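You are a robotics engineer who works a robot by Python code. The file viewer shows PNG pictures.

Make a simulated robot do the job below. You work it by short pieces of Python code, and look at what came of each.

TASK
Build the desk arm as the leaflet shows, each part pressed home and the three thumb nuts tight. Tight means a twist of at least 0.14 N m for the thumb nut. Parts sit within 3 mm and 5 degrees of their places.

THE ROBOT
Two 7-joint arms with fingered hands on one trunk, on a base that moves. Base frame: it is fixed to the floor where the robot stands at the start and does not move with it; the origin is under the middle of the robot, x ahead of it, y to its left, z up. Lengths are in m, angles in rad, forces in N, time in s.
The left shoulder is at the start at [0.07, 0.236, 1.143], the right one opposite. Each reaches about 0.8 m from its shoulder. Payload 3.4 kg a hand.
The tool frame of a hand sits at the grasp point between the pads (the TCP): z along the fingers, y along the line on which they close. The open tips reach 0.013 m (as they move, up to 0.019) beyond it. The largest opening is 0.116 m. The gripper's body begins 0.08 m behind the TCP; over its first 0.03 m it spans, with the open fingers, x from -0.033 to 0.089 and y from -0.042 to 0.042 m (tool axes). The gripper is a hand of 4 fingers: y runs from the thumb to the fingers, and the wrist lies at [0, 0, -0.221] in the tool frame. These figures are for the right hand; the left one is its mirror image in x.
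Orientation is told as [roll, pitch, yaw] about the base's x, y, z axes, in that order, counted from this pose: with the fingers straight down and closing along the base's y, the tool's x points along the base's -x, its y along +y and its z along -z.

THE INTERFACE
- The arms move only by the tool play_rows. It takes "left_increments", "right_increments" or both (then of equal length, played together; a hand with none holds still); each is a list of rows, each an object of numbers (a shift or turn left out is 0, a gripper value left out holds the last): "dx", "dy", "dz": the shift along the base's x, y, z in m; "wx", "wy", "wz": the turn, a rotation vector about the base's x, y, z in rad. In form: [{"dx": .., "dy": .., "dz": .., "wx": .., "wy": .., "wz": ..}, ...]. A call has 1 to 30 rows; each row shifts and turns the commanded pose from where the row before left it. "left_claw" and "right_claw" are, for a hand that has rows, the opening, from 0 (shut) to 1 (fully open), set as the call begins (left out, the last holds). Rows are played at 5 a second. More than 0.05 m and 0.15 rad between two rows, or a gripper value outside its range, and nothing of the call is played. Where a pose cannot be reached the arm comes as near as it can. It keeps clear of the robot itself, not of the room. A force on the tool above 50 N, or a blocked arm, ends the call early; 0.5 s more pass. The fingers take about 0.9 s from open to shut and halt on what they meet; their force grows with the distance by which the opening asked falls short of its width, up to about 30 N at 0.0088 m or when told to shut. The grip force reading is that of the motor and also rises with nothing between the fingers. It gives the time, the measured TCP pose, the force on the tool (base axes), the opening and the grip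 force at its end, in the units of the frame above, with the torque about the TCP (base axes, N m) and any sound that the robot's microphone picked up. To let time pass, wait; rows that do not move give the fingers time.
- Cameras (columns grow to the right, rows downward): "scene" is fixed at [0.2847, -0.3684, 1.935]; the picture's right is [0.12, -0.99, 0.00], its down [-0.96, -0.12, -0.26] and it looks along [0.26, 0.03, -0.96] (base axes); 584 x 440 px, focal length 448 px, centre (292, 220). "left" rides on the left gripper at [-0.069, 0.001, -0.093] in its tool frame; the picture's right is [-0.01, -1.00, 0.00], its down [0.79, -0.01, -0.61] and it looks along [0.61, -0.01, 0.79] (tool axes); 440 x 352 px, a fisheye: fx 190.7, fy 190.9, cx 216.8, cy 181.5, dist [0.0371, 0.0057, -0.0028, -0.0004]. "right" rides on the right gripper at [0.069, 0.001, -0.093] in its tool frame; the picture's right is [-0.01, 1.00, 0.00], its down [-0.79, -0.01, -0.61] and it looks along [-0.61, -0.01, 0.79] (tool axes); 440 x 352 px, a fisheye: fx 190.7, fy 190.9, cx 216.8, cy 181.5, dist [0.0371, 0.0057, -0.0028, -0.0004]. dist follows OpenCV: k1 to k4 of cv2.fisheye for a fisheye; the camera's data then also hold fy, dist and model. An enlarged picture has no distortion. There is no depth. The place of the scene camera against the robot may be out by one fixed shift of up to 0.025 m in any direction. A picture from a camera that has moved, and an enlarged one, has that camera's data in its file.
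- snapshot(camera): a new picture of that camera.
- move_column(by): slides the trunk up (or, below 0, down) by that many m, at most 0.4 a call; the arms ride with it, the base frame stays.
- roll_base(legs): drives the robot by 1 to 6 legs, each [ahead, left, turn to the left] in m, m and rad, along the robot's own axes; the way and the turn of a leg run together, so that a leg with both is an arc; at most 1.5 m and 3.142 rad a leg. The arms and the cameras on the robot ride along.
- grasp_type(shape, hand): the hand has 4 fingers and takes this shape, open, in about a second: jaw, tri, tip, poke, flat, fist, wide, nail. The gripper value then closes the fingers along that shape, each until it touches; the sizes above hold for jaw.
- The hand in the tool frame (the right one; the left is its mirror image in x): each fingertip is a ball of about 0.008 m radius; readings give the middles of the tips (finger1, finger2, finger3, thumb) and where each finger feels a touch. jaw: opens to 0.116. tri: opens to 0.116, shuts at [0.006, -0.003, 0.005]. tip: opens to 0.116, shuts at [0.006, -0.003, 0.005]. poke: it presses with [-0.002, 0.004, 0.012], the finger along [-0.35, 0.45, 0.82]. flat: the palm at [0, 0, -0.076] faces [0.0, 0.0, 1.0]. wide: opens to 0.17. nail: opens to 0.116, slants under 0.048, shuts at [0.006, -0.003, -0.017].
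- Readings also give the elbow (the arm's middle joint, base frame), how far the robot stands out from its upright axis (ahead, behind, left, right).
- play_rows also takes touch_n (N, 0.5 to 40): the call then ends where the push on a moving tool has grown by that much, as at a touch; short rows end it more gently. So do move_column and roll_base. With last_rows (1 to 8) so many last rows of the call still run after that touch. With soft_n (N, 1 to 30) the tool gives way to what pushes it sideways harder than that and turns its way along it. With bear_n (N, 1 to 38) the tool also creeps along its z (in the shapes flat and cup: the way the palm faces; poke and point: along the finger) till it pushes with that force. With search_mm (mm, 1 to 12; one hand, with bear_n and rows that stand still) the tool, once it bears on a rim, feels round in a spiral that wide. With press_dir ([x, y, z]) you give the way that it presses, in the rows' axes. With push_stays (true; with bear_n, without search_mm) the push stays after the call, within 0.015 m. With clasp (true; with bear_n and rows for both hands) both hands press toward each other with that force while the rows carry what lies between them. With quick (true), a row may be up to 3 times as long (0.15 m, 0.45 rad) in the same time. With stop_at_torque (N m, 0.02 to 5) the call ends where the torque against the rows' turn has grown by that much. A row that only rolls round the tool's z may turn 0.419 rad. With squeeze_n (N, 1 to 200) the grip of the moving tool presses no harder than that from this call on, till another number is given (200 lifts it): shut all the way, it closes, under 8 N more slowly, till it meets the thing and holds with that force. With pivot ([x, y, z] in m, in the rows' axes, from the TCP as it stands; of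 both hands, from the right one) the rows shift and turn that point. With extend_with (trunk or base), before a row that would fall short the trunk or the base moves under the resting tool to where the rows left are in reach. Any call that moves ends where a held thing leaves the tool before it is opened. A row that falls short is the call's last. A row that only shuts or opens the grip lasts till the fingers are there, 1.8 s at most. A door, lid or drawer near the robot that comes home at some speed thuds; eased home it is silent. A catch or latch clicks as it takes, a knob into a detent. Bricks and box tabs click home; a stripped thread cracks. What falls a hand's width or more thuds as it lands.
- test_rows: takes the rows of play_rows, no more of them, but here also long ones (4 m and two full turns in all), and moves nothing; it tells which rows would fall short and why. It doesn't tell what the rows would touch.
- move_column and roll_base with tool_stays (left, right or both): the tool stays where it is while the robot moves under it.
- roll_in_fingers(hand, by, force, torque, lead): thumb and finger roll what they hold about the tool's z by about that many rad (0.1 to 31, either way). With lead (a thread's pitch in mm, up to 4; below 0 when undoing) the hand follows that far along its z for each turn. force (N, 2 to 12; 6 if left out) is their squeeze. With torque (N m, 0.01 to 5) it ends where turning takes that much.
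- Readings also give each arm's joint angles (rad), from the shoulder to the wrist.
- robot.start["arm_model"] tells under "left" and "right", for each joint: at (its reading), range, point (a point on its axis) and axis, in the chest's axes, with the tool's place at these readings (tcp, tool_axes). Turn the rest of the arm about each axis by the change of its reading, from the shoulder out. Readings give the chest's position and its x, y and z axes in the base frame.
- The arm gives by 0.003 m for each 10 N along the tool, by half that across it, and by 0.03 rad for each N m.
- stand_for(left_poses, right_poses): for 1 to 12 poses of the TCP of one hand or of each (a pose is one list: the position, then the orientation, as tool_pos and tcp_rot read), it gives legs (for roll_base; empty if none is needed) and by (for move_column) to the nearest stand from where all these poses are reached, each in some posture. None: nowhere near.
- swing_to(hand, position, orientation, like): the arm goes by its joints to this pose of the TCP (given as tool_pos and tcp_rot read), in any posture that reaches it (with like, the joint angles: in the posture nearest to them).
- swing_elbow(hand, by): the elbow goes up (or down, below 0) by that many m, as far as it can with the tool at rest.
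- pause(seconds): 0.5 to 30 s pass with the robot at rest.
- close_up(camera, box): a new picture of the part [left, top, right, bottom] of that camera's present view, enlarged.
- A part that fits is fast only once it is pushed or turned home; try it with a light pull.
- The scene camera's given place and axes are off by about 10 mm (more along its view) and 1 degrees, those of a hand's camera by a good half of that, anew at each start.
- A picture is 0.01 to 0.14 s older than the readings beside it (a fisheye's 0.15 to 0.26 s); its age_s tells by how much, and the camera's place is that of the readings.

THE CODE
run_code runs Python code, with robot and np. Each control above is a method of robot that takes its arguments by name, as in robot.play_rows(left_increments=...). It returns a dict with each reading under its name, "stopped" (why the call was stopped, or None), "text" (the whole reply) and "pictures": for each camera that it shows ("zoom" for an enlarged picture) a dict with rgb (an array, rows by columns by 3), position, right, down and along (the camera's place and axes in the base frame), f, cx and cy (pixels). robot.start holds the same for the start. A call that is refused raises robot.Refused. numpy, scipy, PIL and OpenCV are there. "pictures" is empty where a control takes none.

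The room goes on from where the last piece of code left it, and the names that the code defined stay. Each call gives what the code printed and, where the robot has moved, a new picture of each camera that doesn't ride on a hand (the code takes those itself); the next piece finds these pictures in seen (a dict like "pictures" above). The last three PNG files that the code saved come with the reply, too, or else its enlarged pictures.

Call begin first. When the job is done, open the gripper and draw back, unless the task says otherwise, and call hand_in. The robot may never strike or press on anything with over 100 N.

Request:
begin()

```text
The code runs in /workdir/runs/start0.
time: 0.0
left_tool_pos: [0.4658, 0.0164, 1.0816]
left_tcp_rot: [0.0, -0.001, -0.001]
left_wrist_force: [0.8, -0.7, 0.3]
left_moment: [-0.04, 0.02, 0.0]
left_gripper_width: 0.1157
left_grip_force: 0.1
left_shape: jaw
left_fingertips: [[-0.0193, 0.0662, 0.0051], [0.0193, 0.0662, 0.0047], [0.0194, -0.0654, 0.0042], [-0.0188, -0.0662, 0.0047]]
left_joint angles: [1.74, 0.243, -1.283, 1.417, -1.452, 1.918, -0.353]
left_elbow: [0.3359, 0.2742, 1.1988]
right_tool_pos: [0.3501, -0.4155, 1.0795]
right_tcp_rot: [-0.001, 0.001, 0.001]
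right_wrist_force: [0.9, 0.3, 1.1]
right_moment: [0.02, -0.01, -0.01]
right_gripper_width: 0.1161
right_grip_force: 0.1
right_shape: jaw
right_fingertips: [[0.0186, 0.0656, 0.0053], [-0.0196, 0.0661, 0.0051], [-0.019, -0.0665, 0.0041], [0.0187, -0.0662, 0.0055]]
right_joint angles: [0.374, 2.04, -0.122, 1.976, -1.059, 1.644, 1.876]
right_elbow: [0.053, -0.4829, 1.2648]
trunk travel left (down, up): [-0.65, 0.29]
robot x, y, heading: [0.0028, 0.0005, -0.003]
stands out: [0.56, 0.263, 0.343, 0.555]
chest position: [0.0024, -0.0004, 1.1437]
chest axes: [[1.0, 0.0, -0.0023], [0.0, 1.0, 0.0014], [0.0023, -0.0014, 1.0]]
at 0 s; pictures: scene
```

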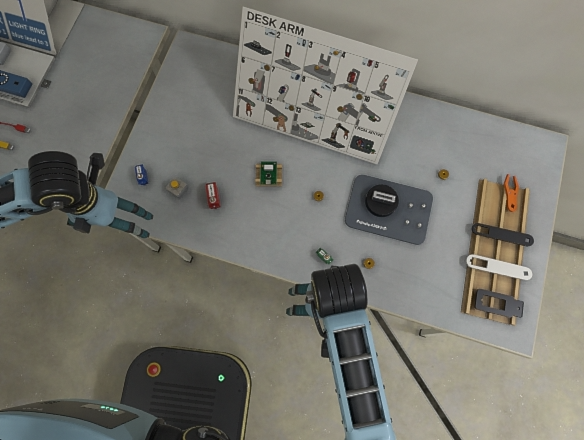

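```python
from PIL import Image
def save(p,name):
    Image.fromarray(np.asarray(p['rgb']).astype(np.uint8)).save(name)
r=robot.close_up(camera='scene',box=[225,0,425,170])
print(r['text'])
p=r['pictures']['zoom']; print(p['rgb'].shape, {k:v for k,v in p.items() if k!='rgb'})
save(p,'a.png')
print(robot.start.keys())
print(robot.start['arm_model'])
```

```text
2.59 times; it has an f, cx and cy of its own
(440, 584, 3) {'position': array([ 0.2847, -0.3684,  1.935 ]), 'right': array([ 0.1225, -0.9925,  0.    ]), 'down': array([-0.9574, -0.1181, -0.2636]), 'along': array([ 0.2616,  0.0323, -0.9646]), 'f': 1160.2, 'cx': 206.6, 'cy': 569.4, 'age_s': 0.123}
dict_keys(['stopped', 'text', 'time', 'left_tool_pos', 'left_tcp_rot', 'left_wrist_force', 'left_moment', 'left_gripper_width', 'left_grip_force', 'left_shape', 'left_fingertips', 'left_joint angles', 'left_elbow', 'right_tool_pos', 'right_tcp_rot', 'right_wrist_force', 'right_moment', 'right_gripper_width', 'right_grip_force', 'right_shape', 'right_fingertips', 'right_joint angles', 'right_elbow', 'trunk travel left (down, up)', 'robot x, y, heading', 'stands out', 'chest position', 'chest axes', 'pictures', 'arm_model'])
{'left': {'at': [1.74027, 0.24312, -1.28247, 1.41651, -1.45264, 1.91742, -0.35308], 'range': [[-1.15192, 2.96706], [-0.40143, 2.56563], [-2.56563, 2.56563], [0.03491, 2.51327], [-2.86234, 2.86234], [-2.00713, 2.00713], [-3.00197, 3.00197]], 'point': [[0.0674, 0.1708, 0.0], [0.0674, 0.2377, -0.0001], [0.1459, 0.2575, 0.0135], [0.3341, 0.2769, 0.0544], [0.3918, 0.2022, 0.091], [0.4586, 0.0202, 0.1617], [0.4588, 0.0201, 0.1067]], 'axis': [[0.0, -1.0, 0.0014], [-0.1709, 0.0014, 0.9853], [-0.9563, -0.241, -0.1656], [0.2314, -0.2773, -0.9325], [-0.3237, 0.882, -0.3426], [0.9383, 0.3457, 0.0035], [-0.0044, 0.0017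, 1.0]], 'slides': [False, False, False, False, False, False, False], 'tcp': [0.4596, 0.0198, -0.0598], 'tool_axes': [[-1.0, 0.0, -0.0044], [0.0, 1.0, -0.0017], [0.0044, -0.0017, -1.0]]}, 'right': {'at': [0.37263, 2.03977, -0.12235, 1.97554, -1.05872, 1.64358, 1.87553], 'range': [[-1.15192, 2.96706], [-0.40143, 2.56563], [-2.56563, 2.56563], [0.03491, 2.51327], [-2.86234, 2.86234], [-2.00713, 2.00713], [-3.00197, 3.00197]], 'point': [[0.0674, -0.1676, 0.0005], [0.0674, -0.2345, 0.0006], [0.0538, -0.3076, 0.0352], [0.0497, -0.4799, 0.1235], [0.1486, -0.4748, 0.1448], [0.3448, -0.4127, 0.1603], [0.345, -0.4128, 0.1053]], 'axis': [[0.0, -1.0, 0.0014], [-0.9305, -0.0005, -0.3662], [-0.1656, -0.8914, 0.4218], [-0.2107, 0.4498, 0.8679], [0.9508, 0.3007, 0.075], [-0.3013, 0.9535, -0.0028], [0.003, -0.002, -1.0]], 'slides': [False, False, False, False, False, False, False], 'tcp': [0.3455, -0.4132, -0.0611], 'tool_axes': [[-1.0, -0.0013, -0.003], [-0.0013, 1.0, -0.002], [0.003, -0.002, -1.0]]}}
at 0 s; pictures: a.png
```

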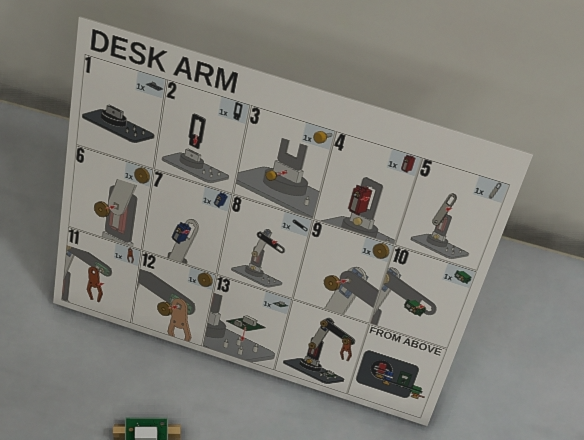

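```python
import cv2
def zoom(cam,box,name=None,scale=1):
    r=robot.close_up(camera=cam,box=box)
    p=r['pictures']['zoom']
    if name:
        im=Image.fromarray(np.asarray(p['rgb']).astype(np.uint8))
        if scale!=1: im=im.resize((int(im.width*scale),int(im.height*scale)),Image.LANCZOS)
        im.save(name)
    return p
zoom('scene',[232,15,329,88],'a.png',2)
zoom('scene',[318,38,415,111],'b.png',2)
zoom('scene',[228,65,325,138],'c.png',2)
```

```text
at 0 s; pictures: a.png, b.png, c.png
```

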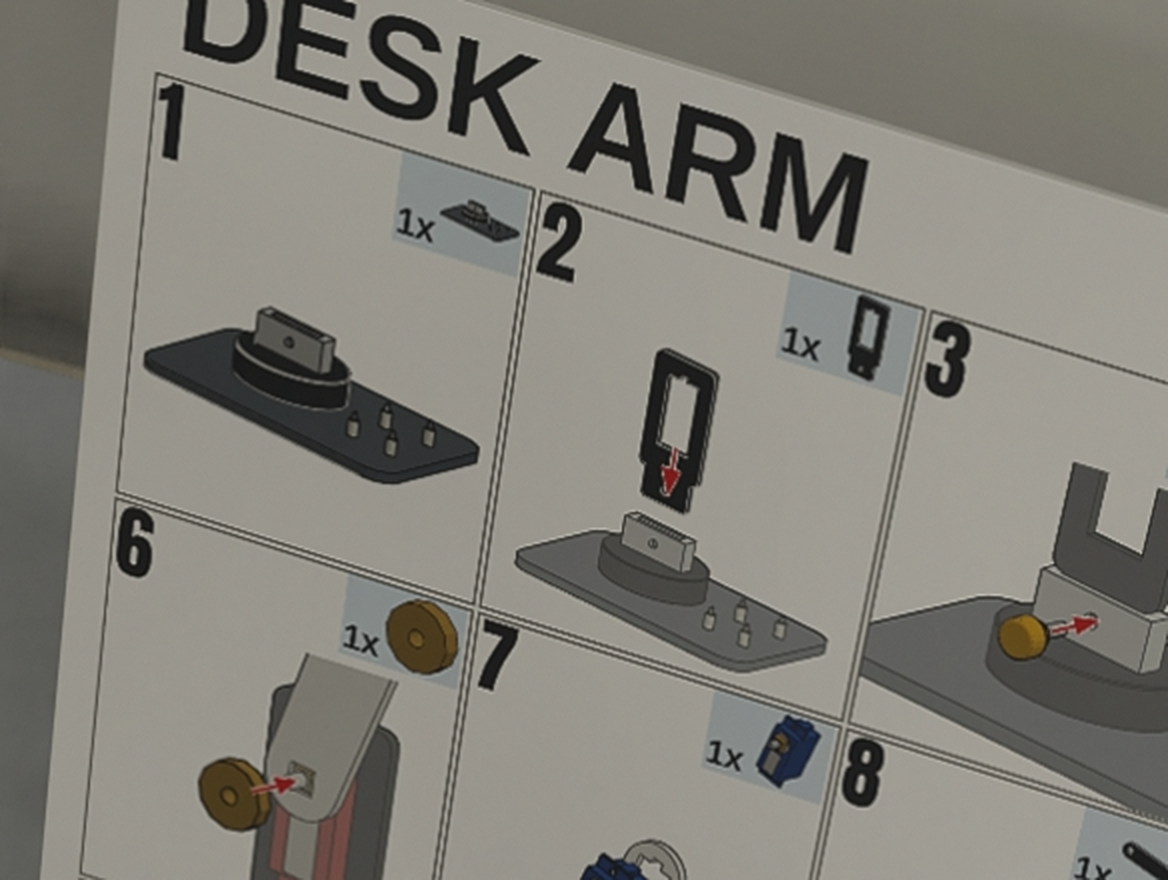

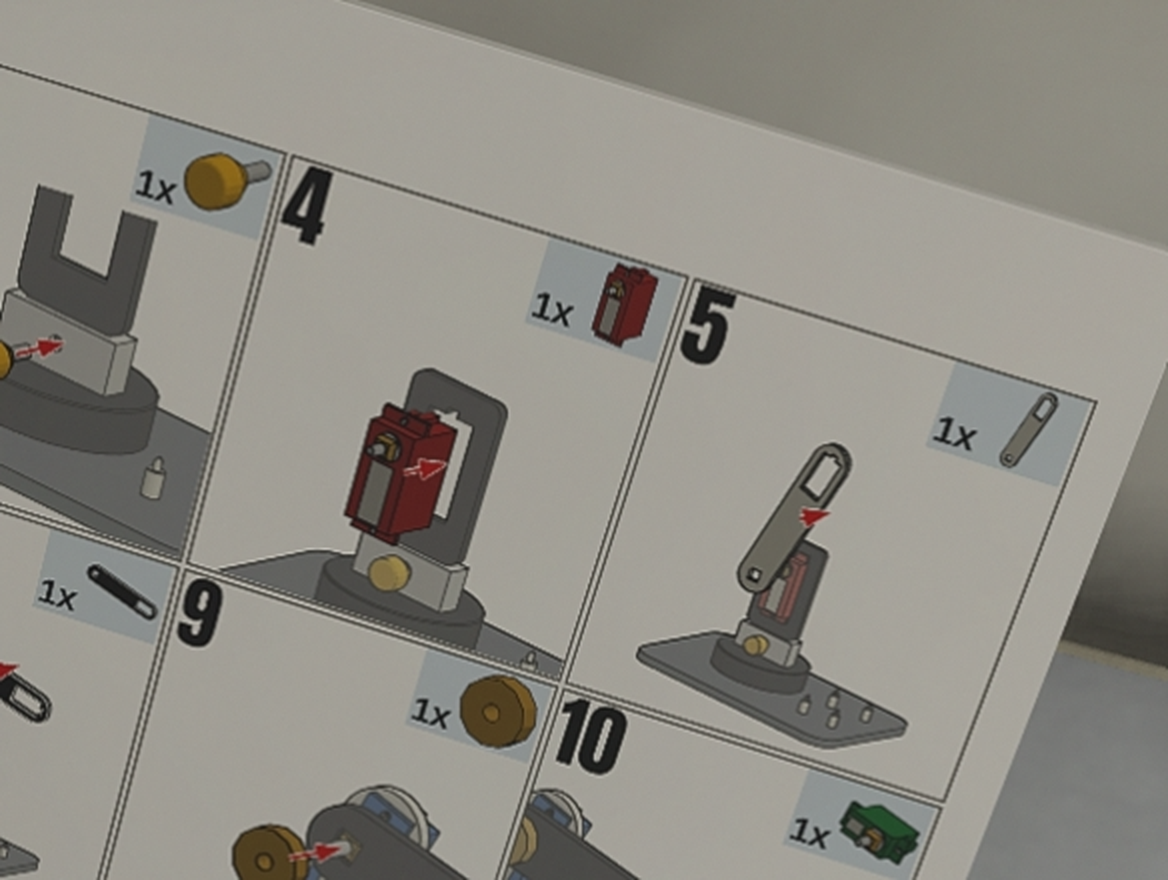

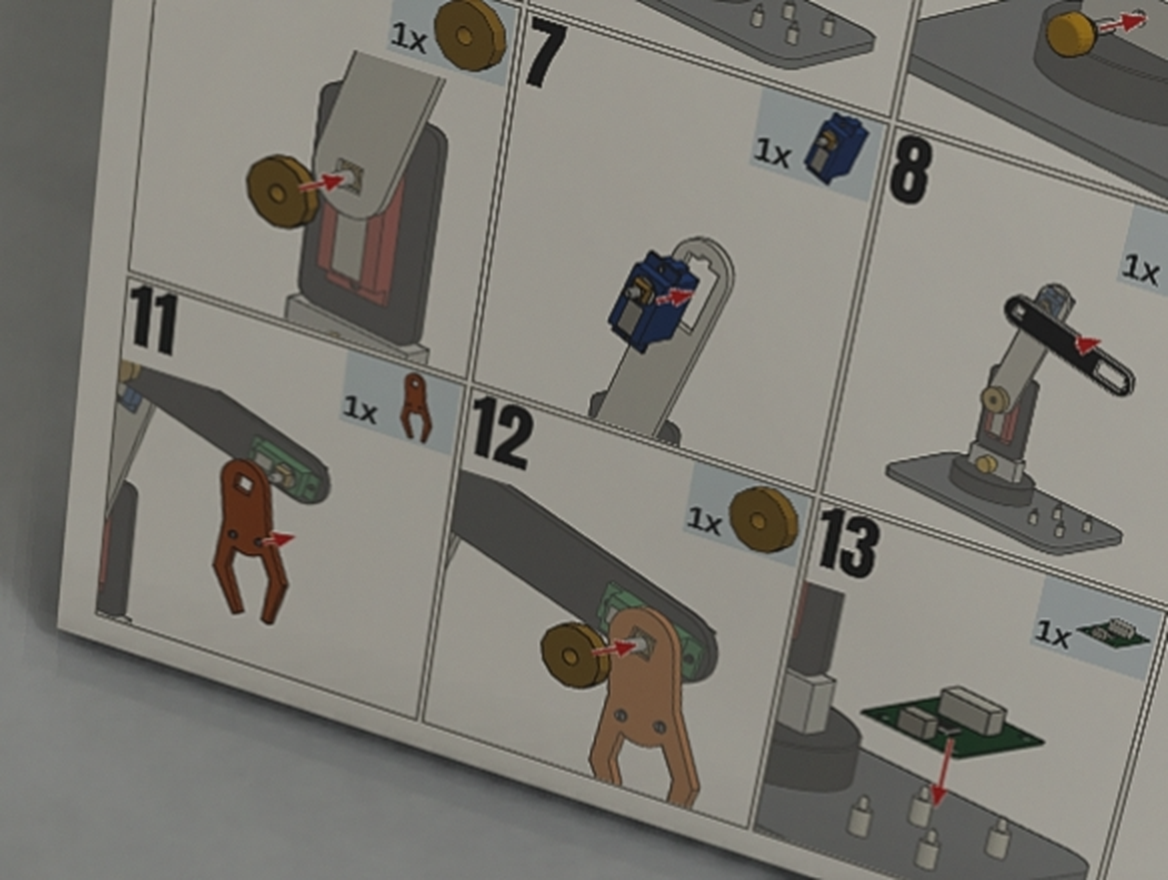

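```python
zoom('scene',[300,90,397,163],'a.png',2)
zoom('scene',[340,165,437,250],'b.png',2)
zoom('scene',[440,165,560,335],'c.png',2)
```

```text
at 0 s; pictures: a.png, b.png, c.png
```

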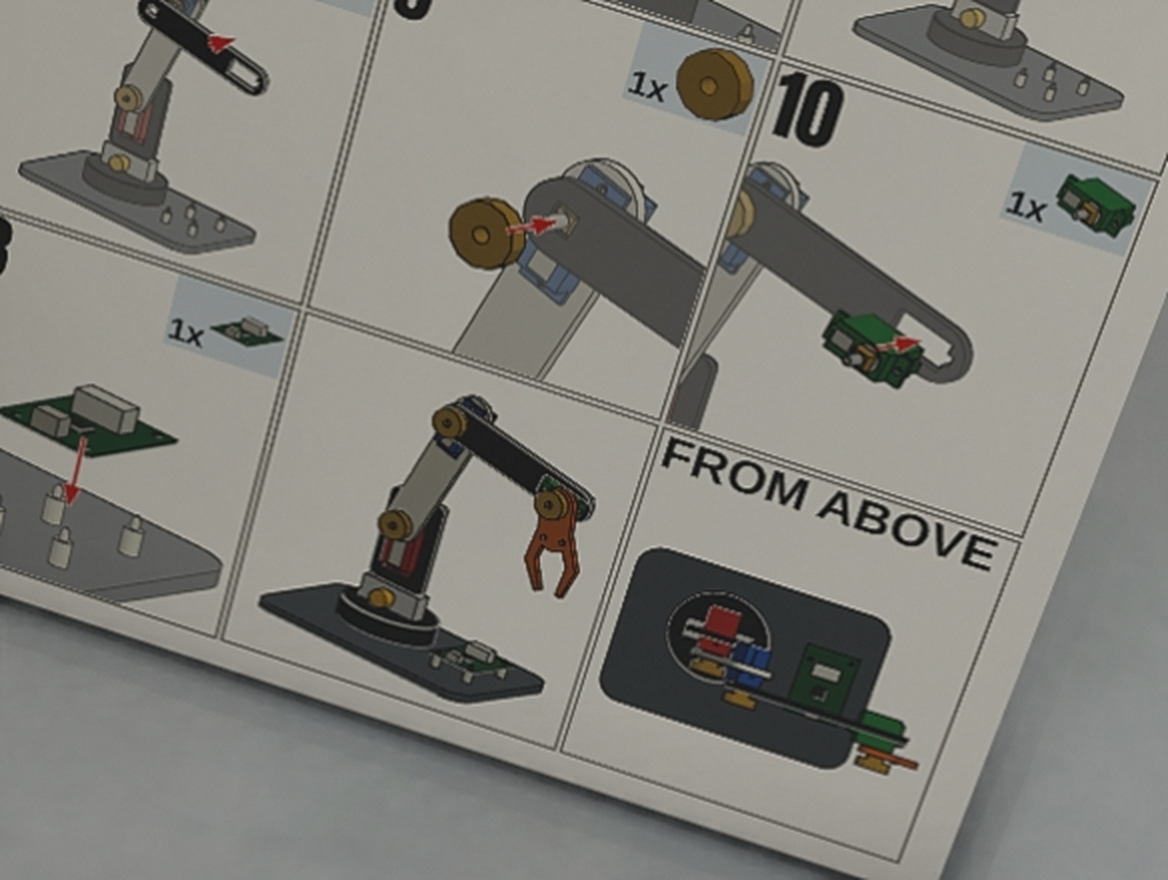

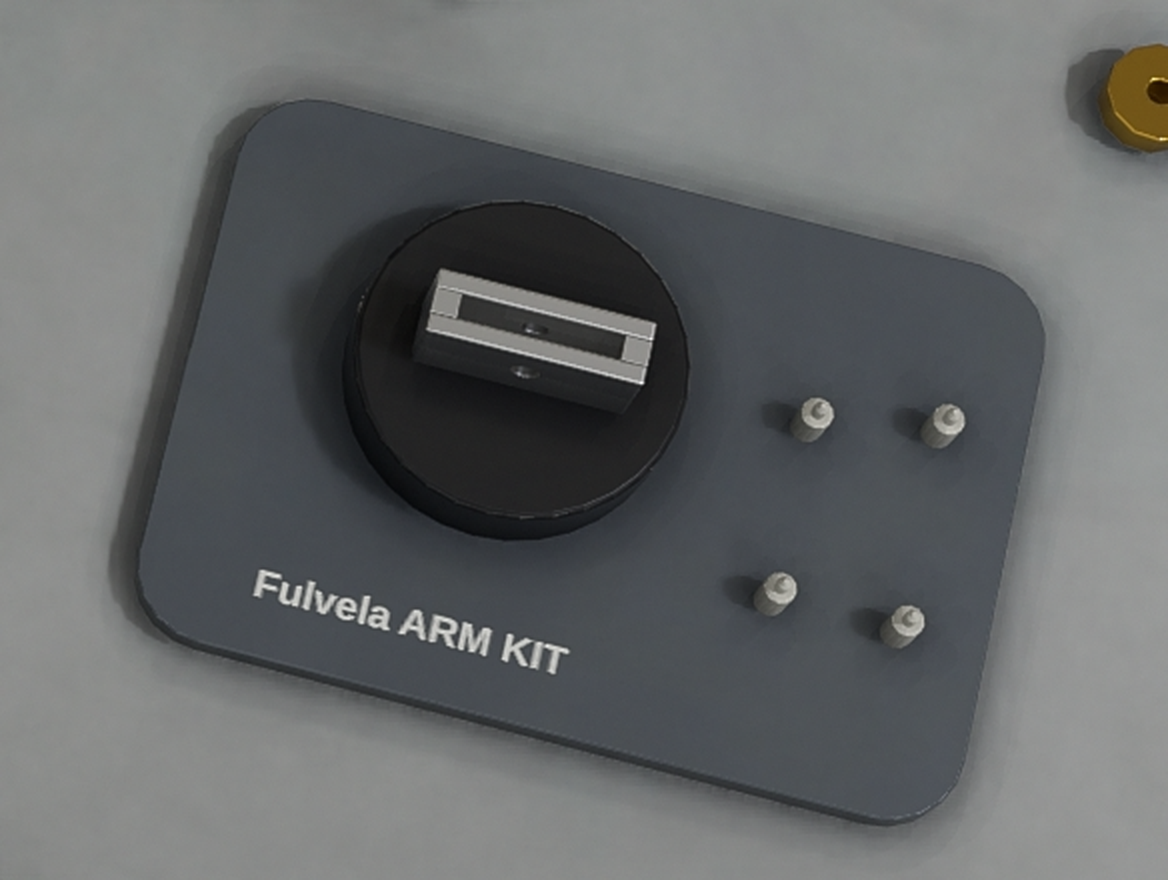

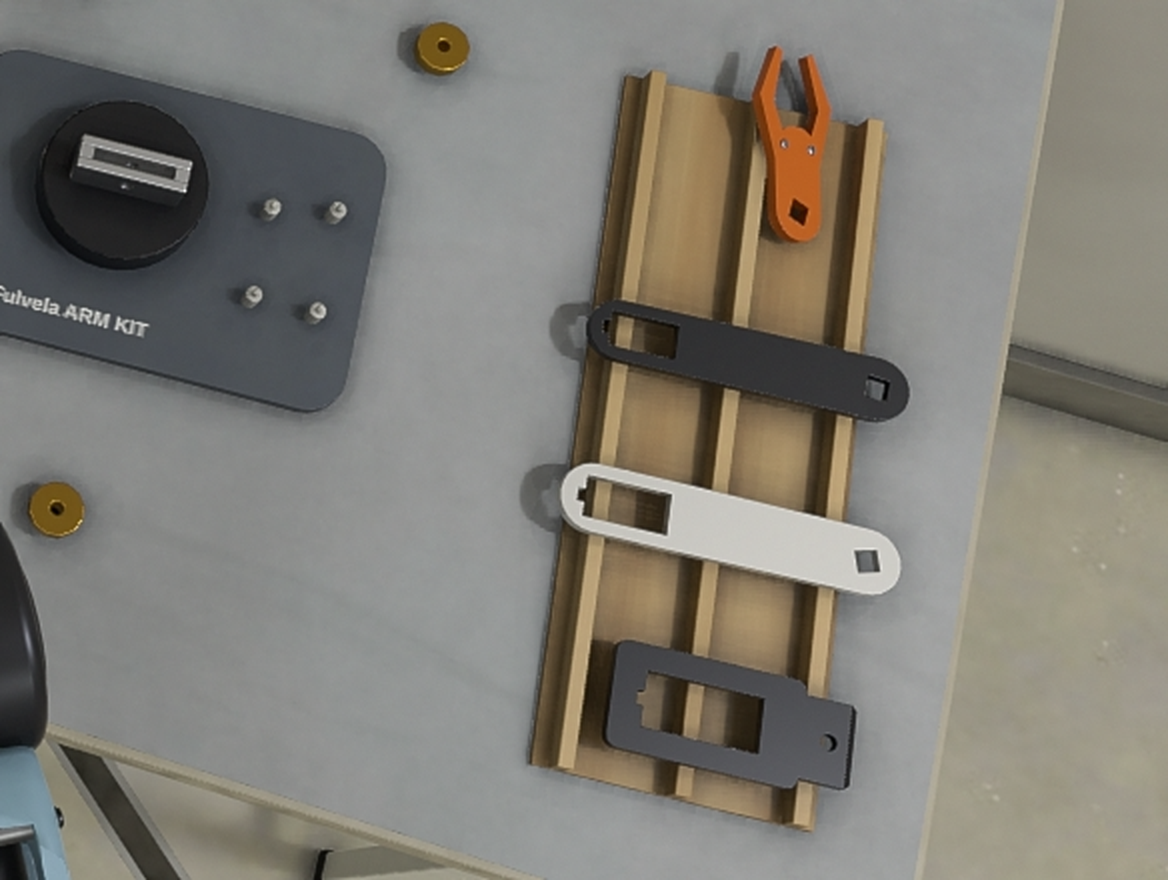

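```python
zoom('scene',[128,150,225,223],'a.png',2)
zoom('scene',[240,145,337,218],'b.png',2)
zoom('scene',[295,220,392,293],'c.png',2)
```

```text
at 0 s; pictures: a.png, b.png, c.png
```

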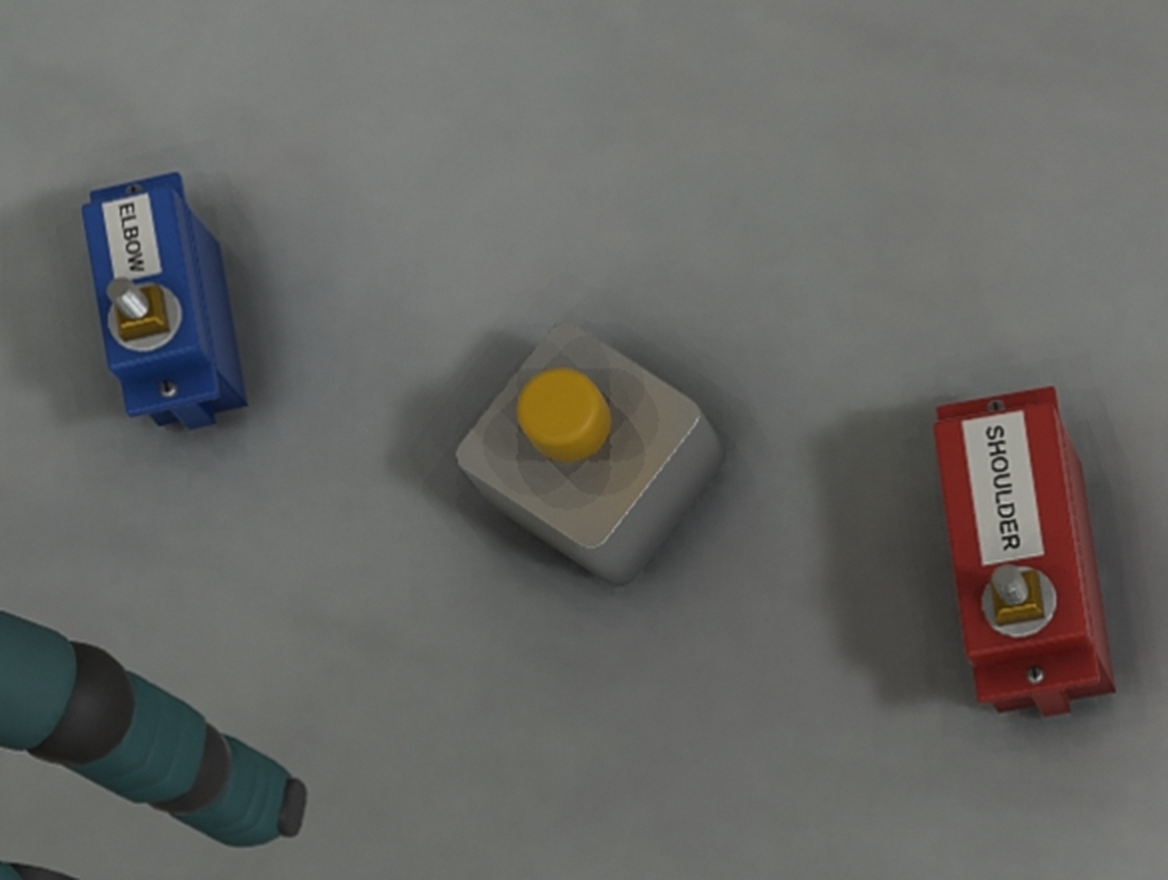

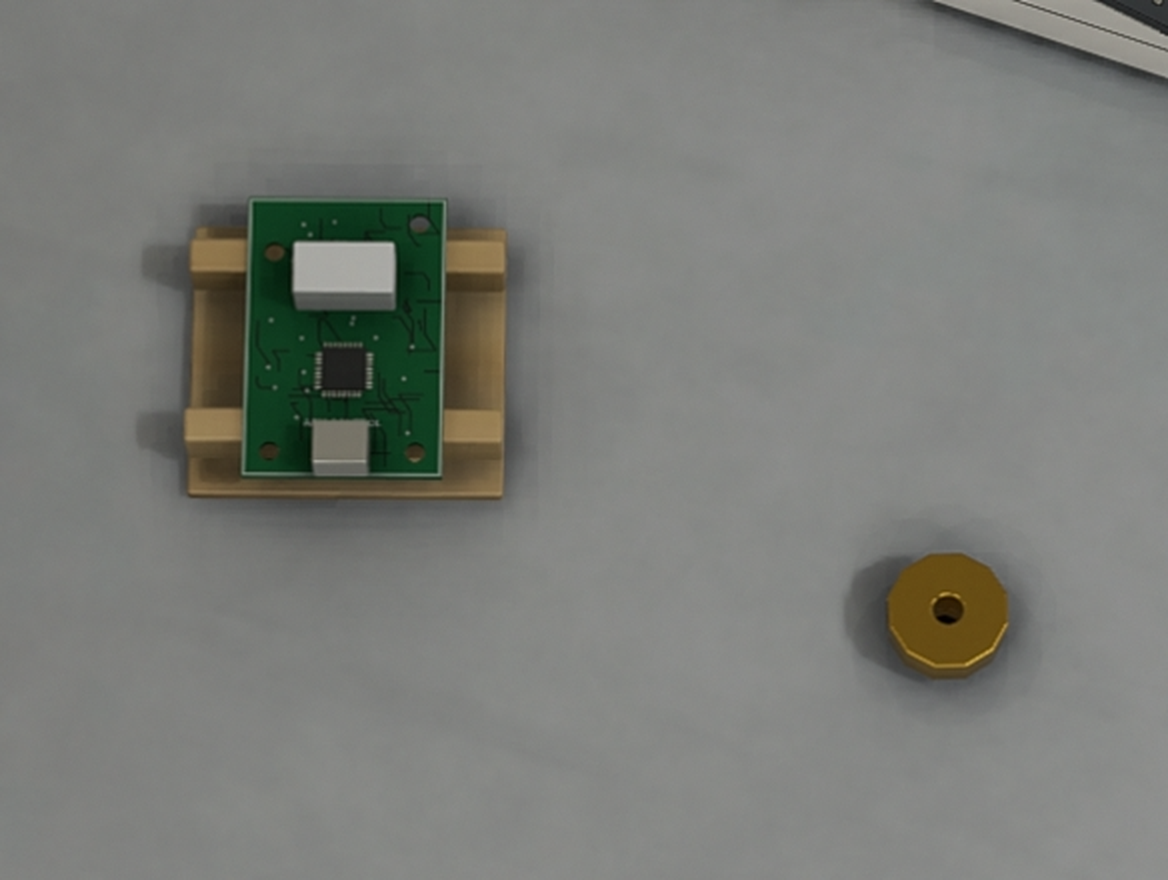

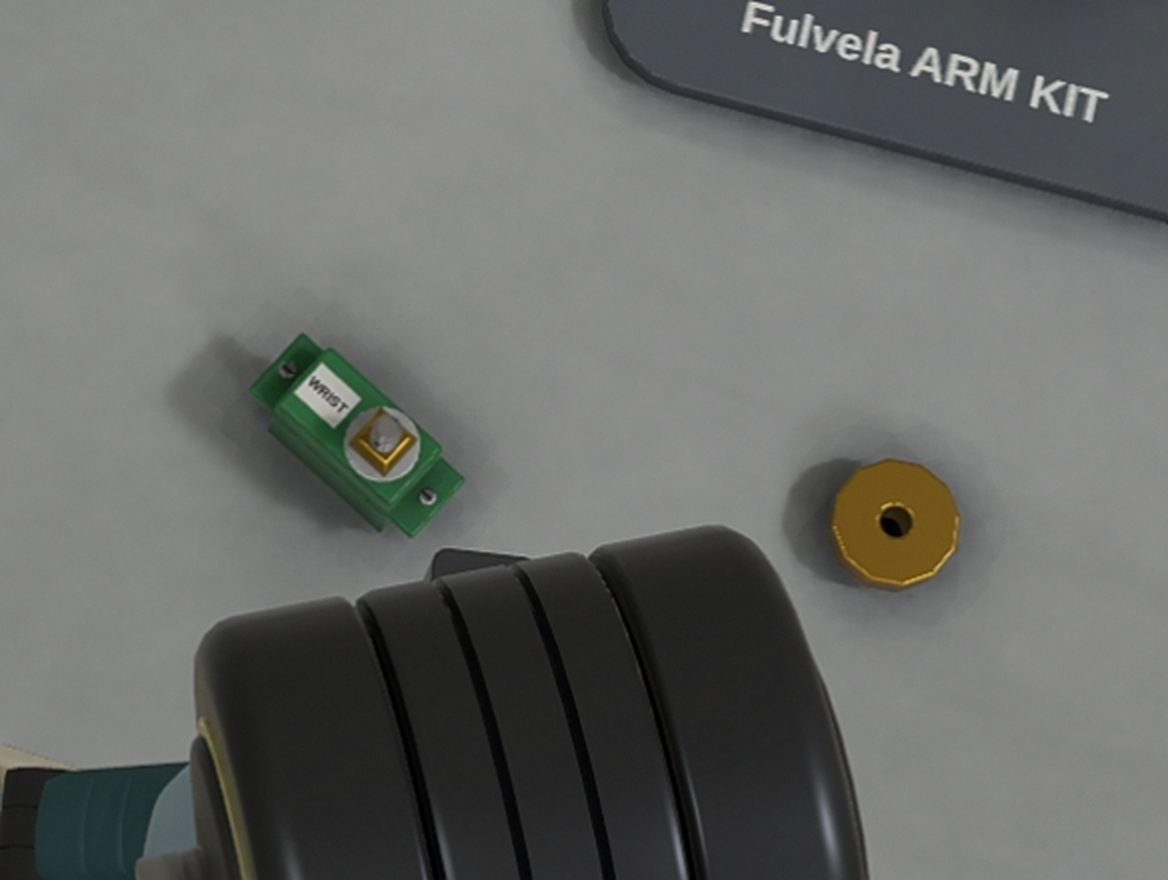

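```python
for c,n in (('left','a.png'),('right','b.png')):
    r=robot.snapshot(camera=c)
    p=r['pictures'][c]
    print(r['text']); print({k:v for k,v in p.items() if k!='rgb'})
    im=Image.fromarray(p['rgb']).resize((880,704),Image.LANCZOS); im.save(n)
print(robot.start['text'])
print([m for m in dir(robot) if not m.startswith('_')])
```

```text
taken
{'position': array([0.5329, 0.0164, 1.1742]), 'right': array([ 0.0099, -1.    , -0.0014]), 'down': array([-0.7941, -0.0087,  0.6077]), 'along': array([-0.6077, -0.005 , -0.7942]), 'f': 190.7, 'cx': 216.8, 'cy': 181.5, 'fy': 190.9, 'dist': array([ 0.0371,  0.0057, -0.0028, -0.0004]), 'model': 'fisheye', 'age_s': 0.184}
taken
{'position': array([ 0.2827, -0.4163,  1.1717]), 'right': array([0.0084, 1.    , 0.0019]), 'down': array([ 0.795 , -0.0079,  0.6065]), 'along': array([ 0.6065, -0.0036, -0.795 ]), 'f': 190.7, 'cx': 216.8, 'cy': 181.5, 'fy': 190.9, 'dist': array([ 0.0371,  0.0057, -0.0028, -0.0004]), 'model': 'fisheye', 'age_s': 0.246}
time: 0.0
left_tool_pos: [0.4658, 0.0164, 1.0816]
left_tcp_rot: [0.0, -0.001, -0.001]
left_wrist_force: [0.8, -0.7, 0.3]
left_moment: [-0.04, 0.02, 0.0]
left_gripper_width: 0.1157
left_grip_force: 0.1
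left_shape: jaw
left_fingertips: [[-0.0193, 0.0662, 0.0051], [0.0193, 0.0662, 0.0047], [0.0194, -0.0654, 0.0042], [-0.0188, -0.0662, 0.0047]]
left_joint angles: [1.74, 0.243, -1.283, 1.417, -1.452, 1.918, -0.353]
left_elbow: [0.3359, 0.2742, 1.1988]
right_tool_pos: [0.3501, -0.4155, 1.0795]
right_tcp_rot: [-0.001, 0.001, 0.001]
right_wrist_force: [0.9, 0.3, 1.1]
right_moment: [0.02, -0.01, -0.01]
right_gripper_width: 0.1161
right_grip_force: 0.1
right_shape: jaw
right_fingertips: [[0.0186, 0.0656, 0.0053], [-0.0196, 0.0661, 0.0051], [-0.019, -0.0665, 0.0041], [0.0187, -0.0662, 0.0055]]
right_joint angles: [0.374, 2.04, -0.122, 1.976, -1.059, 1.644, 1.876]
right_elbow: [0.053, -0.4829, 1.2648]
trunk travel left (down, up): [-0.65, 0.29]
robot x, y, heading: [0.0028, 0.0005, -0.003]
stands out: [0.56, 0.263, 0.343, 0.555]
chest position: [0.0024, -0.0004, 1.1437]
chest axes: [[1.0, 0.0, -0.0023], [0.0, 1.0, 0.0014], [0.0023, -0.0014, 1.0]]
['Refused', 'start']
at 0 s; pictures: a.png, b.png
```

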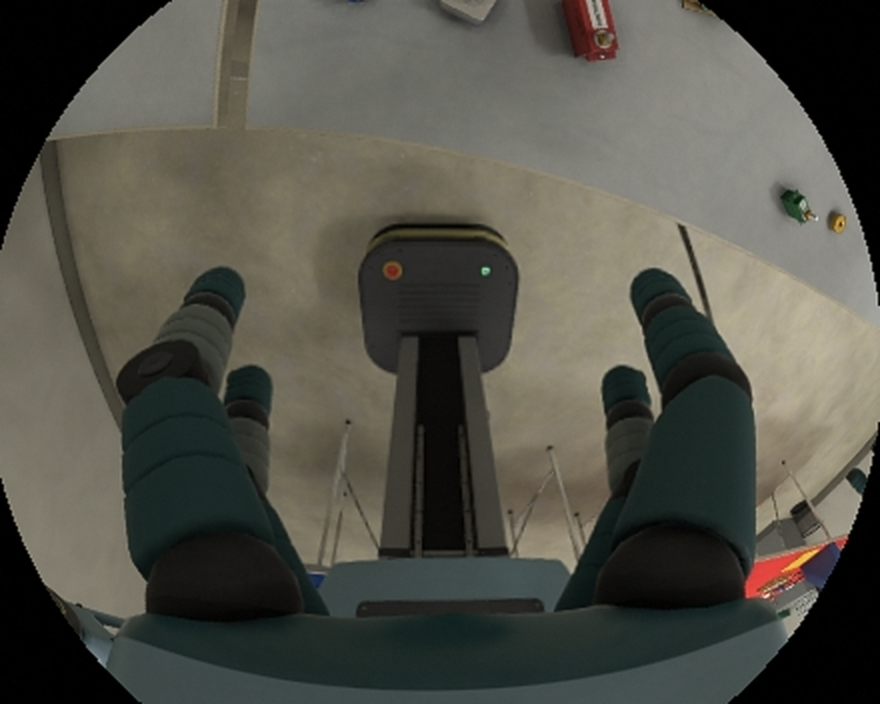

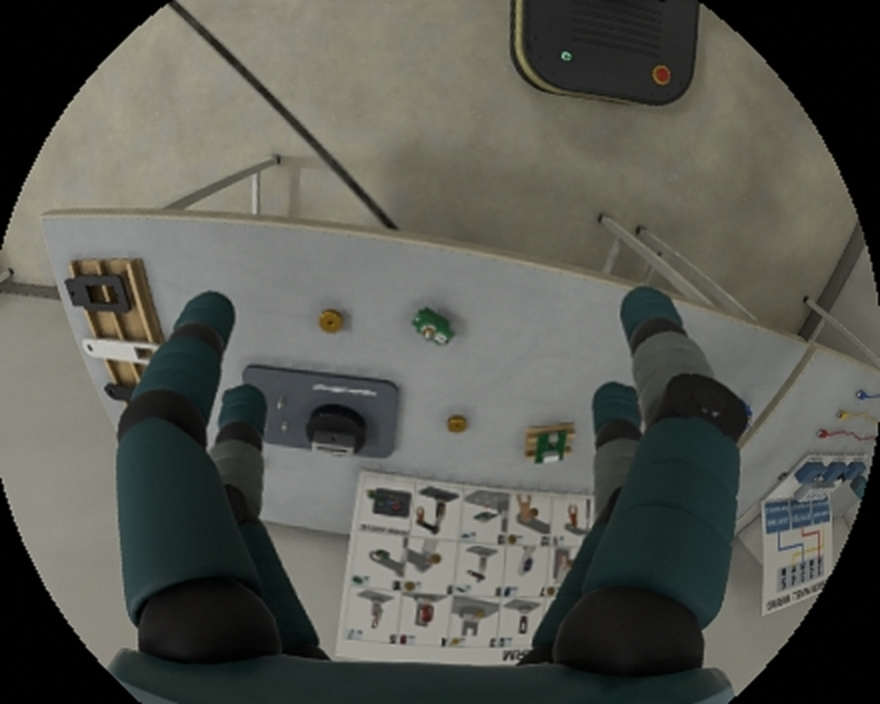

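```python
src=r'''
import numpy as np, cv2, pickle, time
from PIL import Image, ImageDraw
from scipy.spatial.transform import Rotation as Rot
from scipy.optimize import least_squares
np.set_printoptions(precision=4,suppress=True,linewidth=160)
R0=np.diag([-1.,1,-1])
def rpy2R(r): return Rot.from_euler('xyz',r).as_matrix()@R0
def R2rpy(R): return Rot.from_matrix(R@R0).as_euler('xyz')
def rv(v): return Rot.from_rotvec(v).as_matrix()
def unit(v):
    v=np.array(v,float); return v/np.linalg.norm(v)
def camR(p):
    M=np.array([p['right'],p['down'],p['along']],float).T
    u,s,vt=np.linalg.svd(M); return u@vt
def ray_c(p,uv):
    x=(uv[0]-p['cx'])/p['f']; y=(uv[1]-p['cy'])/p.get('fy',p['f'])
    if p.get('model')=='fisheye':
        td=np.hypot(x,y); k=p['dist']; t=td
        for i in range(20):
            t=t-(t*(1+k[0]*t**2+k[1]*t**4+k[2]*t**6+k[3]*t**8)-td)/(1+3*k[0]*t**2+5*k[1]*t**4+7*k[2]*t**6+9*k[3]*t**8)
        if td<1e-9: return np.array([0,0,1.])
        return np.array([np.sin(t)*x/td,np.sin(t)*y/td,np.cos(t)])
    return unit([x,y,1])
def ray(p,uv): return np.array(p['position'],float), camR(p)@ray_c(p,uv)
def proj(p,X):
    X=np.array(X,float); one=X.ndim==1
    c=(np.atleast_2d(X)-p['position'])@camR(p)
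    if p.get('model')=='fisheye':
        r=np.hypot(c[:,0],c[:,1])+1e-12; t=np.arctan2(r,c[:,2]); k=p['dist']
        td=t*(1+k[0]*t**2+k[1]*t**4+k[2]*t**6+k[3]*t**8)
        o=np.c_[p['cx']+p['f']*td*c[:,0]/r,p['cy']+p['fy']*td*c[:,1]/r]
    else:
        o=np.c_[p['cx']+p['f']*c[:,0]/c[:,2],p['cy']+p.get('fy',p['f'])*c[:,1]/c[:,2]]
    return o[0] if one else o
def onplane(p,uv,P0,n):
    o,d=ray(p,uv); return o+d*(np.dot(np.array(P0)-o,n)/np.dot(d,n))
def onz(p,uv,z): return onplane(p,uv,[0,0,z],[0,0,1])
def tri(obs):
    A=np.zeros((3,3)); b=np.zeros(3); rs=[]
    for p,uv in obs:
        o,d=ray(p,uv); M=np.eye(3)-np.outer(d,d); A+=M; b+=M@o; rs.append((o,M))
    X=np.linalg.solve(A,b)
    return X,np.array([np.linalg.norm(M@(X-o)) for o,M in rs])
'''
open('/workdir/tools1.py','w').write(src); exec(src)
ps=robot.snapshot(camera='scene')['pictures']['scene']
r=robot.snapshot(camera='right'); pr=r['pictures']['right']; print(r.keys())
pl=robot.snapshot(camera='left')['pictures']['left']
print(tri([(ps,(369.3,263.3)),(pr,(165.2,160.6))]))
print(tri([(ps,(318.7,195.6)),(pr,(228.4,212))]))
print(tri([(ps,(532,357)),(pr,(21,106))]))
print(tri([(ps,(369.3,263.3)),(pl,(419,111))]))
```

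```text
dict_keys(['stopped', 'text', 'taken', 'pictures'])
(array([ 0.5035, -0.5388,  0.8   ]), array([0.002, 0.002]))
(array([ 0.6641, -0.3898,  0.8106]), array([0.0028, 0.0028]))
(array([ 0.3177, -0.96  ,  0.7799]), array([0.0053, 0.0053]))
(array([ 0.5002, -0.5397,  0.8028]), array([0.002, 0.002]))
at 0 s; pictures: none, as the robot has not moved
```

```python
zt=0.79
for n,uv,h in [('tab FR',(532,357),0),('tab BR',(567,136),0),('tab BL',(176,30),0),('front edge',(200,252),0),('front edge',(420,322),0),
 ('blue',(139.5,174),.035),('pin',(175,184.5),.04),('red',(212,195),.04),('board',(268.5,173),.02),('nut1',(318.7,195.6),.012),('green',(324,255),.03),('nut2',(369.3,263.3),.012),('nut3',(443.5,174),.012),
 ('slot',(385,192),.05),('baseBL',(361,171),.008),('baseBR',(430,188),.008),('baseFR',(419,236),.008),('baseFL',(349.5,217),.008),
 ('frame',(499,303),.025),('white',(499,267),.025),('black',(503,235),.025),('orange',(511,193),.025),('leafL',(233,116),0),('leafR',(378,164),0)]:
    print(n,onz(ps,uv,zt+h))
```

```text
tab FR [ 0.3226 -0.9546  0.79  ]
tab BR [ 0.9304 -1.0619  0.79  ]
tab BL [1.1381 0.0869 0.79  ]
front edge [ 0.4805 -0.1035  0.79  ]
front edge [ 0.3727 -0.679   0.79  ]
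blue [0.6614 0.0839 0.825 ]
pin [ 0.6423 -0.0164  0.83  ]
red [ 0.6257 -0.1171  0.83  ]
board [ 0.7116 -0.2523  0.81  ]
nut1 [ 0.6674 -0.3927  0.802 ]
green [ 0.5061 -0.4225  0.82  ]
nut2 [ 0.5024 -0.5403  0.802 ]
nut3 [ 0.7696 -0.72    0.802 ]
slot [ 0.6852 -0.5604  0.84  ]
baseBL [ 0.7526 -0.4991  0.798 ]
baseBR [ 0.7267 -0.6867  0.798 ]
baseFR [ 0.5907 -0.6638  0.798 ]
baseFL [ 0.6197 -0.4796  0.798 ]
frame [ 0.4404 -0.8633  0.815 ]
white [ 0.5305 -0.8632  0.815 ]
black [ 0.6152 -0.8732  0.815 ]
orange [ 0.7322 -0.8942  0.815 ]
leafL [ 0.8773 -0.1272  0.79  ]
leafR [ 0.782  -0.5446  0.79  ]
at 0 s; pictures: none, as the robot has not moved
```

```python
print('legs',onz(ps,(190,259),0),onz(ps,(422,333),0), tri([(ps,(422,333)),(pr,(139,80))]), tri([(ps,(190,259)),(pr,(301,109))]))
print('estop',tri([(ps,(153,369)),(pr,(330.5,37.5)),(pl,(196.5,135))]))
print(onz(ps,(195,348),0.27),onz(ps,(250,400),0.27),onz(ps,(124,390),0.27))
for s in ['tri','tip','nail','poke','jaw']:
    r=robot.grasp_type(shape=s,hand='right')
    print(s,r['right_gripper_width'],r['right_fingertips'],r['right_tool_pos'],r['right_tcp_rot'])
print(r['text'])
```

```text
legs [0.5795 0.1172 0.    ] [ 0.3894 -0.9038 -0.    ] (array([ 0.4004, -0.9277, -0.094 ]), array([0.0062, 0.0062])) (array([0.5698, 0.0991, 0.0701]), array([0.0011, 0.0011]))
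estop (array([0.1367, 0.1155, 0.2589]), array([0.0054, 0.0044, 0.0039]))
[ 0.2235 -0.0269  0.27  ] [ 0.0759 -0.2473  0.27  ] [0.0543 0.1937 0.27  ]
tri 0.1161 [[0.0186, 0.0656, 0.0053], [-0.0196, 0.0661, 0.0051], [-0.019, -0.0665, 0.0041], [0.0187, -0.0662, 0.0055]] [0.3503, -0.4156, 1.0797] [0.001, 0.003, 0.001]
tip 0.1161 [[0.0186, 0.0656, 0.0053], [-0.0196, 0.0661, 0.0051], [-0.019, -0.0665, 0.0041], [0.0187, -0.0662, 0.0055]] [0.3503, -0.4156, 1.0797] [0.001, 0.003, 0.001]
nail 0.1161 [[0.0186, 0.0656, 0.0053], [-0.0196, 0.0661, 0.0051], [-0.019, -0.0665, 0.0041], [0.0187, -0.0662, 0.0055]] [0.3503, -0.4157, 1.0797] [0.001, 0.003, 0.001]
poke 0.0 [[0.0187, 0.0118, -0.0164], [-0.0191, 0.012, -0.0164], [-0.0193, -0.0117, -0.0169], [0.0019, 0.0024, 0.0057]] [0.3503, -0.4157, 1.0798] [0.001, 0.001, 0.001]
jaw 0.1133 [[0.0188, 0.0629, 0.0051], [-0.0188, 0.0642, 0.005], [-0.0189, -0.0648, 0.0045], [0.0159, -0.0641, 0.0049]] [0.3503, -0.4156, 1.0797] [0.001, 0.003, 0.001]
time: 5.2
left_tool_pos: [0.4659, 0.0167, 1.0816]
left_tcp_rot: [0.0, 0.001, -0.001]
left_wrist_force: [-0.5, 0.4, 0.1]
left_moment: [-0.02, -0.06, -0.01]
left_gripper_width: 0.1157
left_grip_force: 0.1
left_shape: jaw
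left_fingertips: [[-0.0193, 0.0662, 0.0051], [0.0193, 0.0662, 0.0047], [0.0194, -0.0654, 0.0042], [-0.0188, -0.0662, 0.0047]]
left_joint angles: [1.74, 0.243, -1.283, 1.415, -1.452, 1.918, -0.354]
left_elbow: [0.3359, 0.2742, 1.1988]
right_tool_pos: [0.3503, -0.4156, 1.0797]
right_tcp_rot: [0.001, 0.003, 0.001]
right_wrist_force: [0.6, -0.7, 0.4]
right_moment: [-0.02, 0.0, 0.01]
right_gripper_width: 0.1133
right_grip_force: 0.1
right_shape: jaw
right_fingertips: [[0.0188, 0.0629, 0.0051], [-0.0188, 0.0642, 0.005], [-0.0189, -0.0648, 0.0045], [0.0159, -0.0641, 0.0049]]
right_joint angles: [0.37, 2.04, -0.12, 1.972, -1.058, 1.644, 1.874]
right_elbow: [0.053, -0.4829, 1.2648]
trunk travel left (down, up): [-0.65, 0.29]
robot x, y, heading: [0.0028, 0.0005, -0.003]
stands out: [0.56, 0.263, 0.343, 0.555]
chest position: [0.0024, -0.0004, 1.1437]
chest axes: [[1.0, 0.0, -0.0023], [0.0, 1.0, 0.0014], [0.0023, -0.0014, 1.0]]
at 5 s; pictures: scene
```

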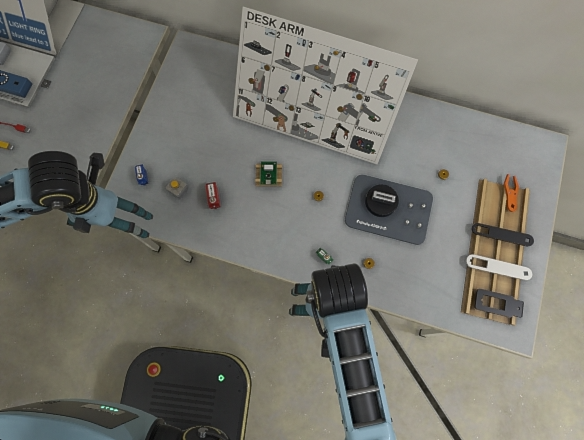

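```python
ims=[]
for s in ['tri','tip','nail','jaw']:
    robot.grasp_type(shape=s,hand='right')
    for c in [0.5,0.3,0.18,0.08]:
        r=robot.play_rows(right_increments=[{}]*3,right_claw=c)
        print(s,c,r['right_gripper_width'],r['right_fingertips'],r['right_grip_force'])
        if c==0.18:
            ims.append(robot.snapshot(camera='right')['pictures']['right']['rgb'])
print(r['pictures'].keys())
r=robot.play_rows(right_increments=[{}]*3,right_claw=1)
Image.fromarray(np.vstack([np.hstack(ims[:2]),np.hstack(ims[2:])])).save('a.png')
```

```text
tri 0.5 0.0578 [[0.0195, 0.0363, 0.0034], [-0.0187, 0.0365, 0.0041], [-0.0183, -0.0371, 0.0035], [0.0189, -0.0365, 0.0054]] 0.1
tri 0.3 0.0347 [[0.019, 0.0248, 0.0049], [-0.0182, 0.025, 0.0048], [-0.0192, -0.0249, 0.005], [0.0192, -0.0254, 0.0039]] 0.0
tri 0.18 0.0217 [[0.0193, 0.017, 0.0048], [-0.0186, 0.0181, 0.0035], [-0.0192, -0.0177, 0.0042], [0.019, -0.0184, 0.0043]] 0.0
tri 0.08 0.0083 [[0.0192, 0.0117, 0.0054], [-0.0189, 0.0129, 0.0054], [-0.0193, -0.0134, 0.0054], [0.0188, -0.0129, 0.0048]] 0.0
tip 0.5 0.0576 [[0.0191, 0.0367, 0.0051], [-0.0192, 0.0362, 0.0049], [-0.0186, -0.0354, 0.0047], [0.0192, -0.0372, 0.0049]] 0.1
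tip 0.3 0.0349 [[0.0179, 0.025, 0.0043], [-0.0193, 0.0252, 0.0049], [-0.0182, -0.0246, 0.003], [0.0192, -0.0258, 0.0051]] 0.1
tip 0.18 0.0199 [[0.0192, 0.0172, 0.0055], [-0.019, 0.0187, 0.0048], [-0.0194, -0.0181, 0.0055], [0.0186, -0.0179, 0.005]] 0.1
tip 0.08 0.0079 [[0.0192, 0.0118, 0.0034], [-0.0191, 0.0121, 0.004], [-0.0188, -0.0121, 0.0044], [0.0185, -0.0126, 0.0048]] 0.1
nail 0.5 0.0583 [[0.0188, 0.0356, -0.0073], [-0.019, 0.0359, -0.007], [-0.0184, -0.036, -0.0073], [0.0187, -0.0371, -0.0074]] 0.1
nail 0.3 0.0343 [[0.0185, 0.0251, -0.0169], [-0.0189, 0.0251, -0.017], [-0.0185, -0.0246, -0.0174], [0.0192, -0.0243, -0.017]] 0.1
nail 0.18 0.0203 [[0.0194, 0.0178, -0.0165], [-0.019, 0.0174, -0.0168], [-0.0193, -0.0173, -0.0168], [0.0194, -0.0189, -0.017]] 0.1
nail 0.08 0.0089 [[0.0194, 0.0122, -0.0184], [-0.0194, 0.0123, -0.0177], [-0.019, -0.0124, -0.0181], [0.0188, -0.0119, -0.0168]] 0.0
jaw 0.5 0.0574 [[0.0192, 0.0368, 0.0038], [-0.0188, 0.037, 0.0045], [-0.0196, -0.0365, 0.0045], [0.0187, -0.0372, 0.004]] 0.1
jaw 0.3 0.0336 [[0.0182, 0.025, 0.0037], [-0.019, 0.0239, 0.0053], [-0.0188, -0.0241, 0.0048], [0.0191, -0.0253, 0.0041]] 0.1
jaw 0.18 0.0201 [[0.0189, 0.0171, 0.0039], [-0.0187, 0.017, 0.0045], [-0.0193, -0.0173, 0.0037], [0.0196, -0.0179, 0.0041]] 0.2
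jaw 0.08 0.0087 [[0.0192, 0.0119, 0.0038], [-0.0191, 0.0115, 0.0048], [-0.0187, -0.0114, 0.0035], [0.0195, -0.013, 0.0057]] 0.1
dict_keys([])
at 35 s; pictures: scene, a.png
```

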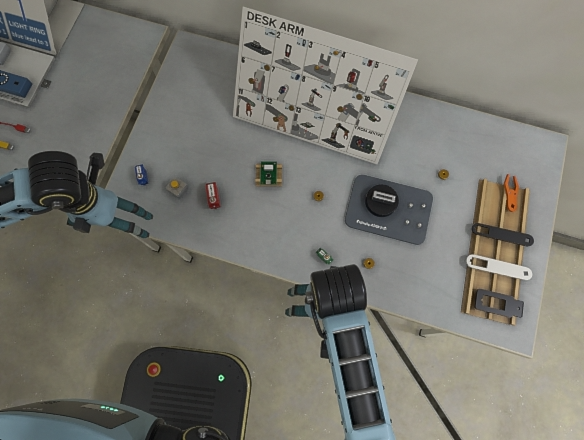

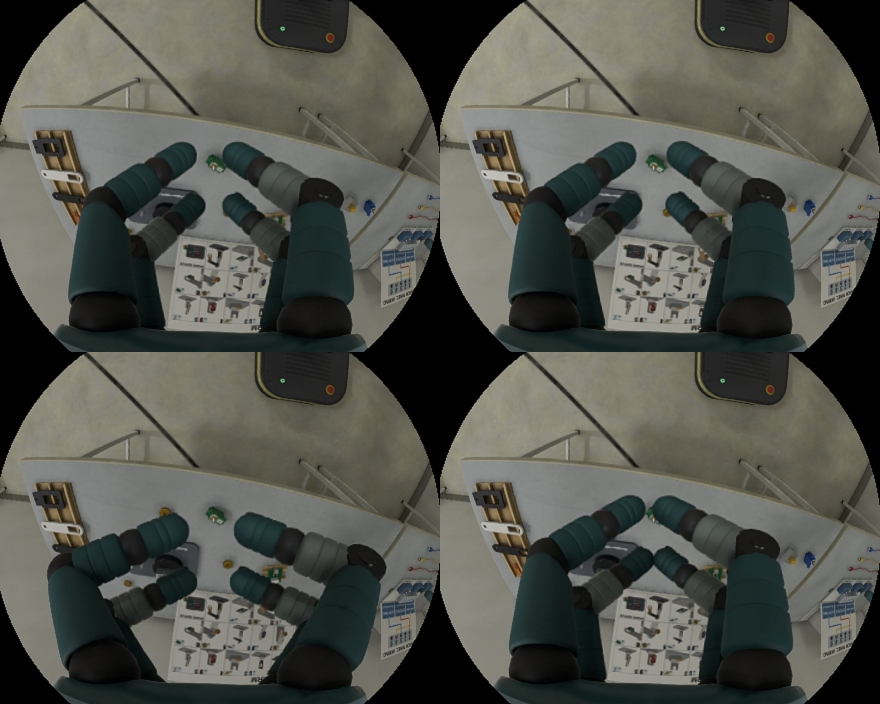

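```python
ims=[]
for s in ['tri','tip']:
    robot.grasp_type(shape=s,hand='right')
    r=robot.play_rows(right_increments=[{}]*8,right_claw=0)
    print(s,r['right_gripper_width'],r['right_fingertips'],r['right_grip_force'])
    ims.append(robot.snapshot(camera='right')['pictures']['right']['rgb'])
r=robot.play_rows(right_increments=[{}]*8,right_claw=0.25)
ims.append(robot.snapshot(camera='right')['pictures']['right']['rgb'])
try:
    r=robot.roll_in_fingers(hand='right',by=0.3)
    print(r['text'])
except robot.Refused as e: print('refused',e)
ims.append(robot.snapshot(camera='right')['pictures']['right']['rgb'])
Image.fromarray(np.vstack([np.hstack(ims[:2]),np.hstack(ims[2:])])).save('a.png')
```

```text
tri 0.0 [[0.0186, 0.0068, 0.0043], [-0.0188, 0.0049, 0.0033], [-0.0183, -0.0057, 0.0025], [0.0195, -0.0035, 0.0023]] 29.8
tip 0.0001 [[0.0191, 0.0059, 0.005], [-0.0191, 0.0056, 0.0022], [-0.019, -0.0047, 0.0042], [0.0193, -0.0037, 0.0039]] 30.4
time: 61.5
left_tool_pos: [0.4659, 0.0167, 1.0817]
left_tcp_rot: [0.0, 0.001, -0.001]
left_wrist_force: [0.7, -1.0, 0.0]
left_mean force: [0.05, -0.06, 0.05]
left_moment: [0.01, 0.01, 0.0]
left_gripper_width: 0.1157
left_grip_force: 0.1
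left_shape: jaw
left_fingertips: [[-0.0193, 0.0662, 0.0051], [0.0193, 0.0662, 0.0047], [0.0194, -0.0654, 0.0042], [-0.0188, -0.0662, 0.0047]]
left_joint angles: [1.74, 0.243, -1.283, 1.415, -1.452, 1.918, -0.354]
left_elbow: [0.3359, 0.2742, 1.1988]
right_tool_pos: [0.3496, -0.4151, 1.0809]
right_tcp_rot: [0.001, 0.001, 0.001]
right_wrist_force: [0.6, -0.1, 0.4]
right_mean force: [0.1, 0.13, -0.23]
right_moment: [0.0, -0.03, 0.02]
right_gripper_width: 0.0002
right_grip_force: 8.9
right_shape: tip
right_fingertips: [[0.0189, 0.0069, 0.005], [-0.019, 0.0058, 0.0045], [-0.0185, -0.0053, 0.0044], [0.0191, -0.0043, 0.0049]]
right_joint angles: [0.379, 2.042, -0.124, 1.979, -1.056, 1.646, 1.878]
right_elbow: [0.0522, -0.4826, 1.2663]
trunk travel left (down, up): [-0.65, 0.29]
robot x, y, heading: [0.0028, 0.0005, -0.003]
stands out: [0.56, 0.263, 0.343, 0.555]
chest position: [0.0024, -0.0004, 1.1437]
chest axes: [[1.0, 0.0, -0.0023], [0.0, 1.0, 0.0014], [0.0023, -0.0014, 1.0]]
fingers rolled: 0.0
strokes: 0
stopped: the jaws are shut, and hold nothing
at 61 s; pictures: scene, a.png
```

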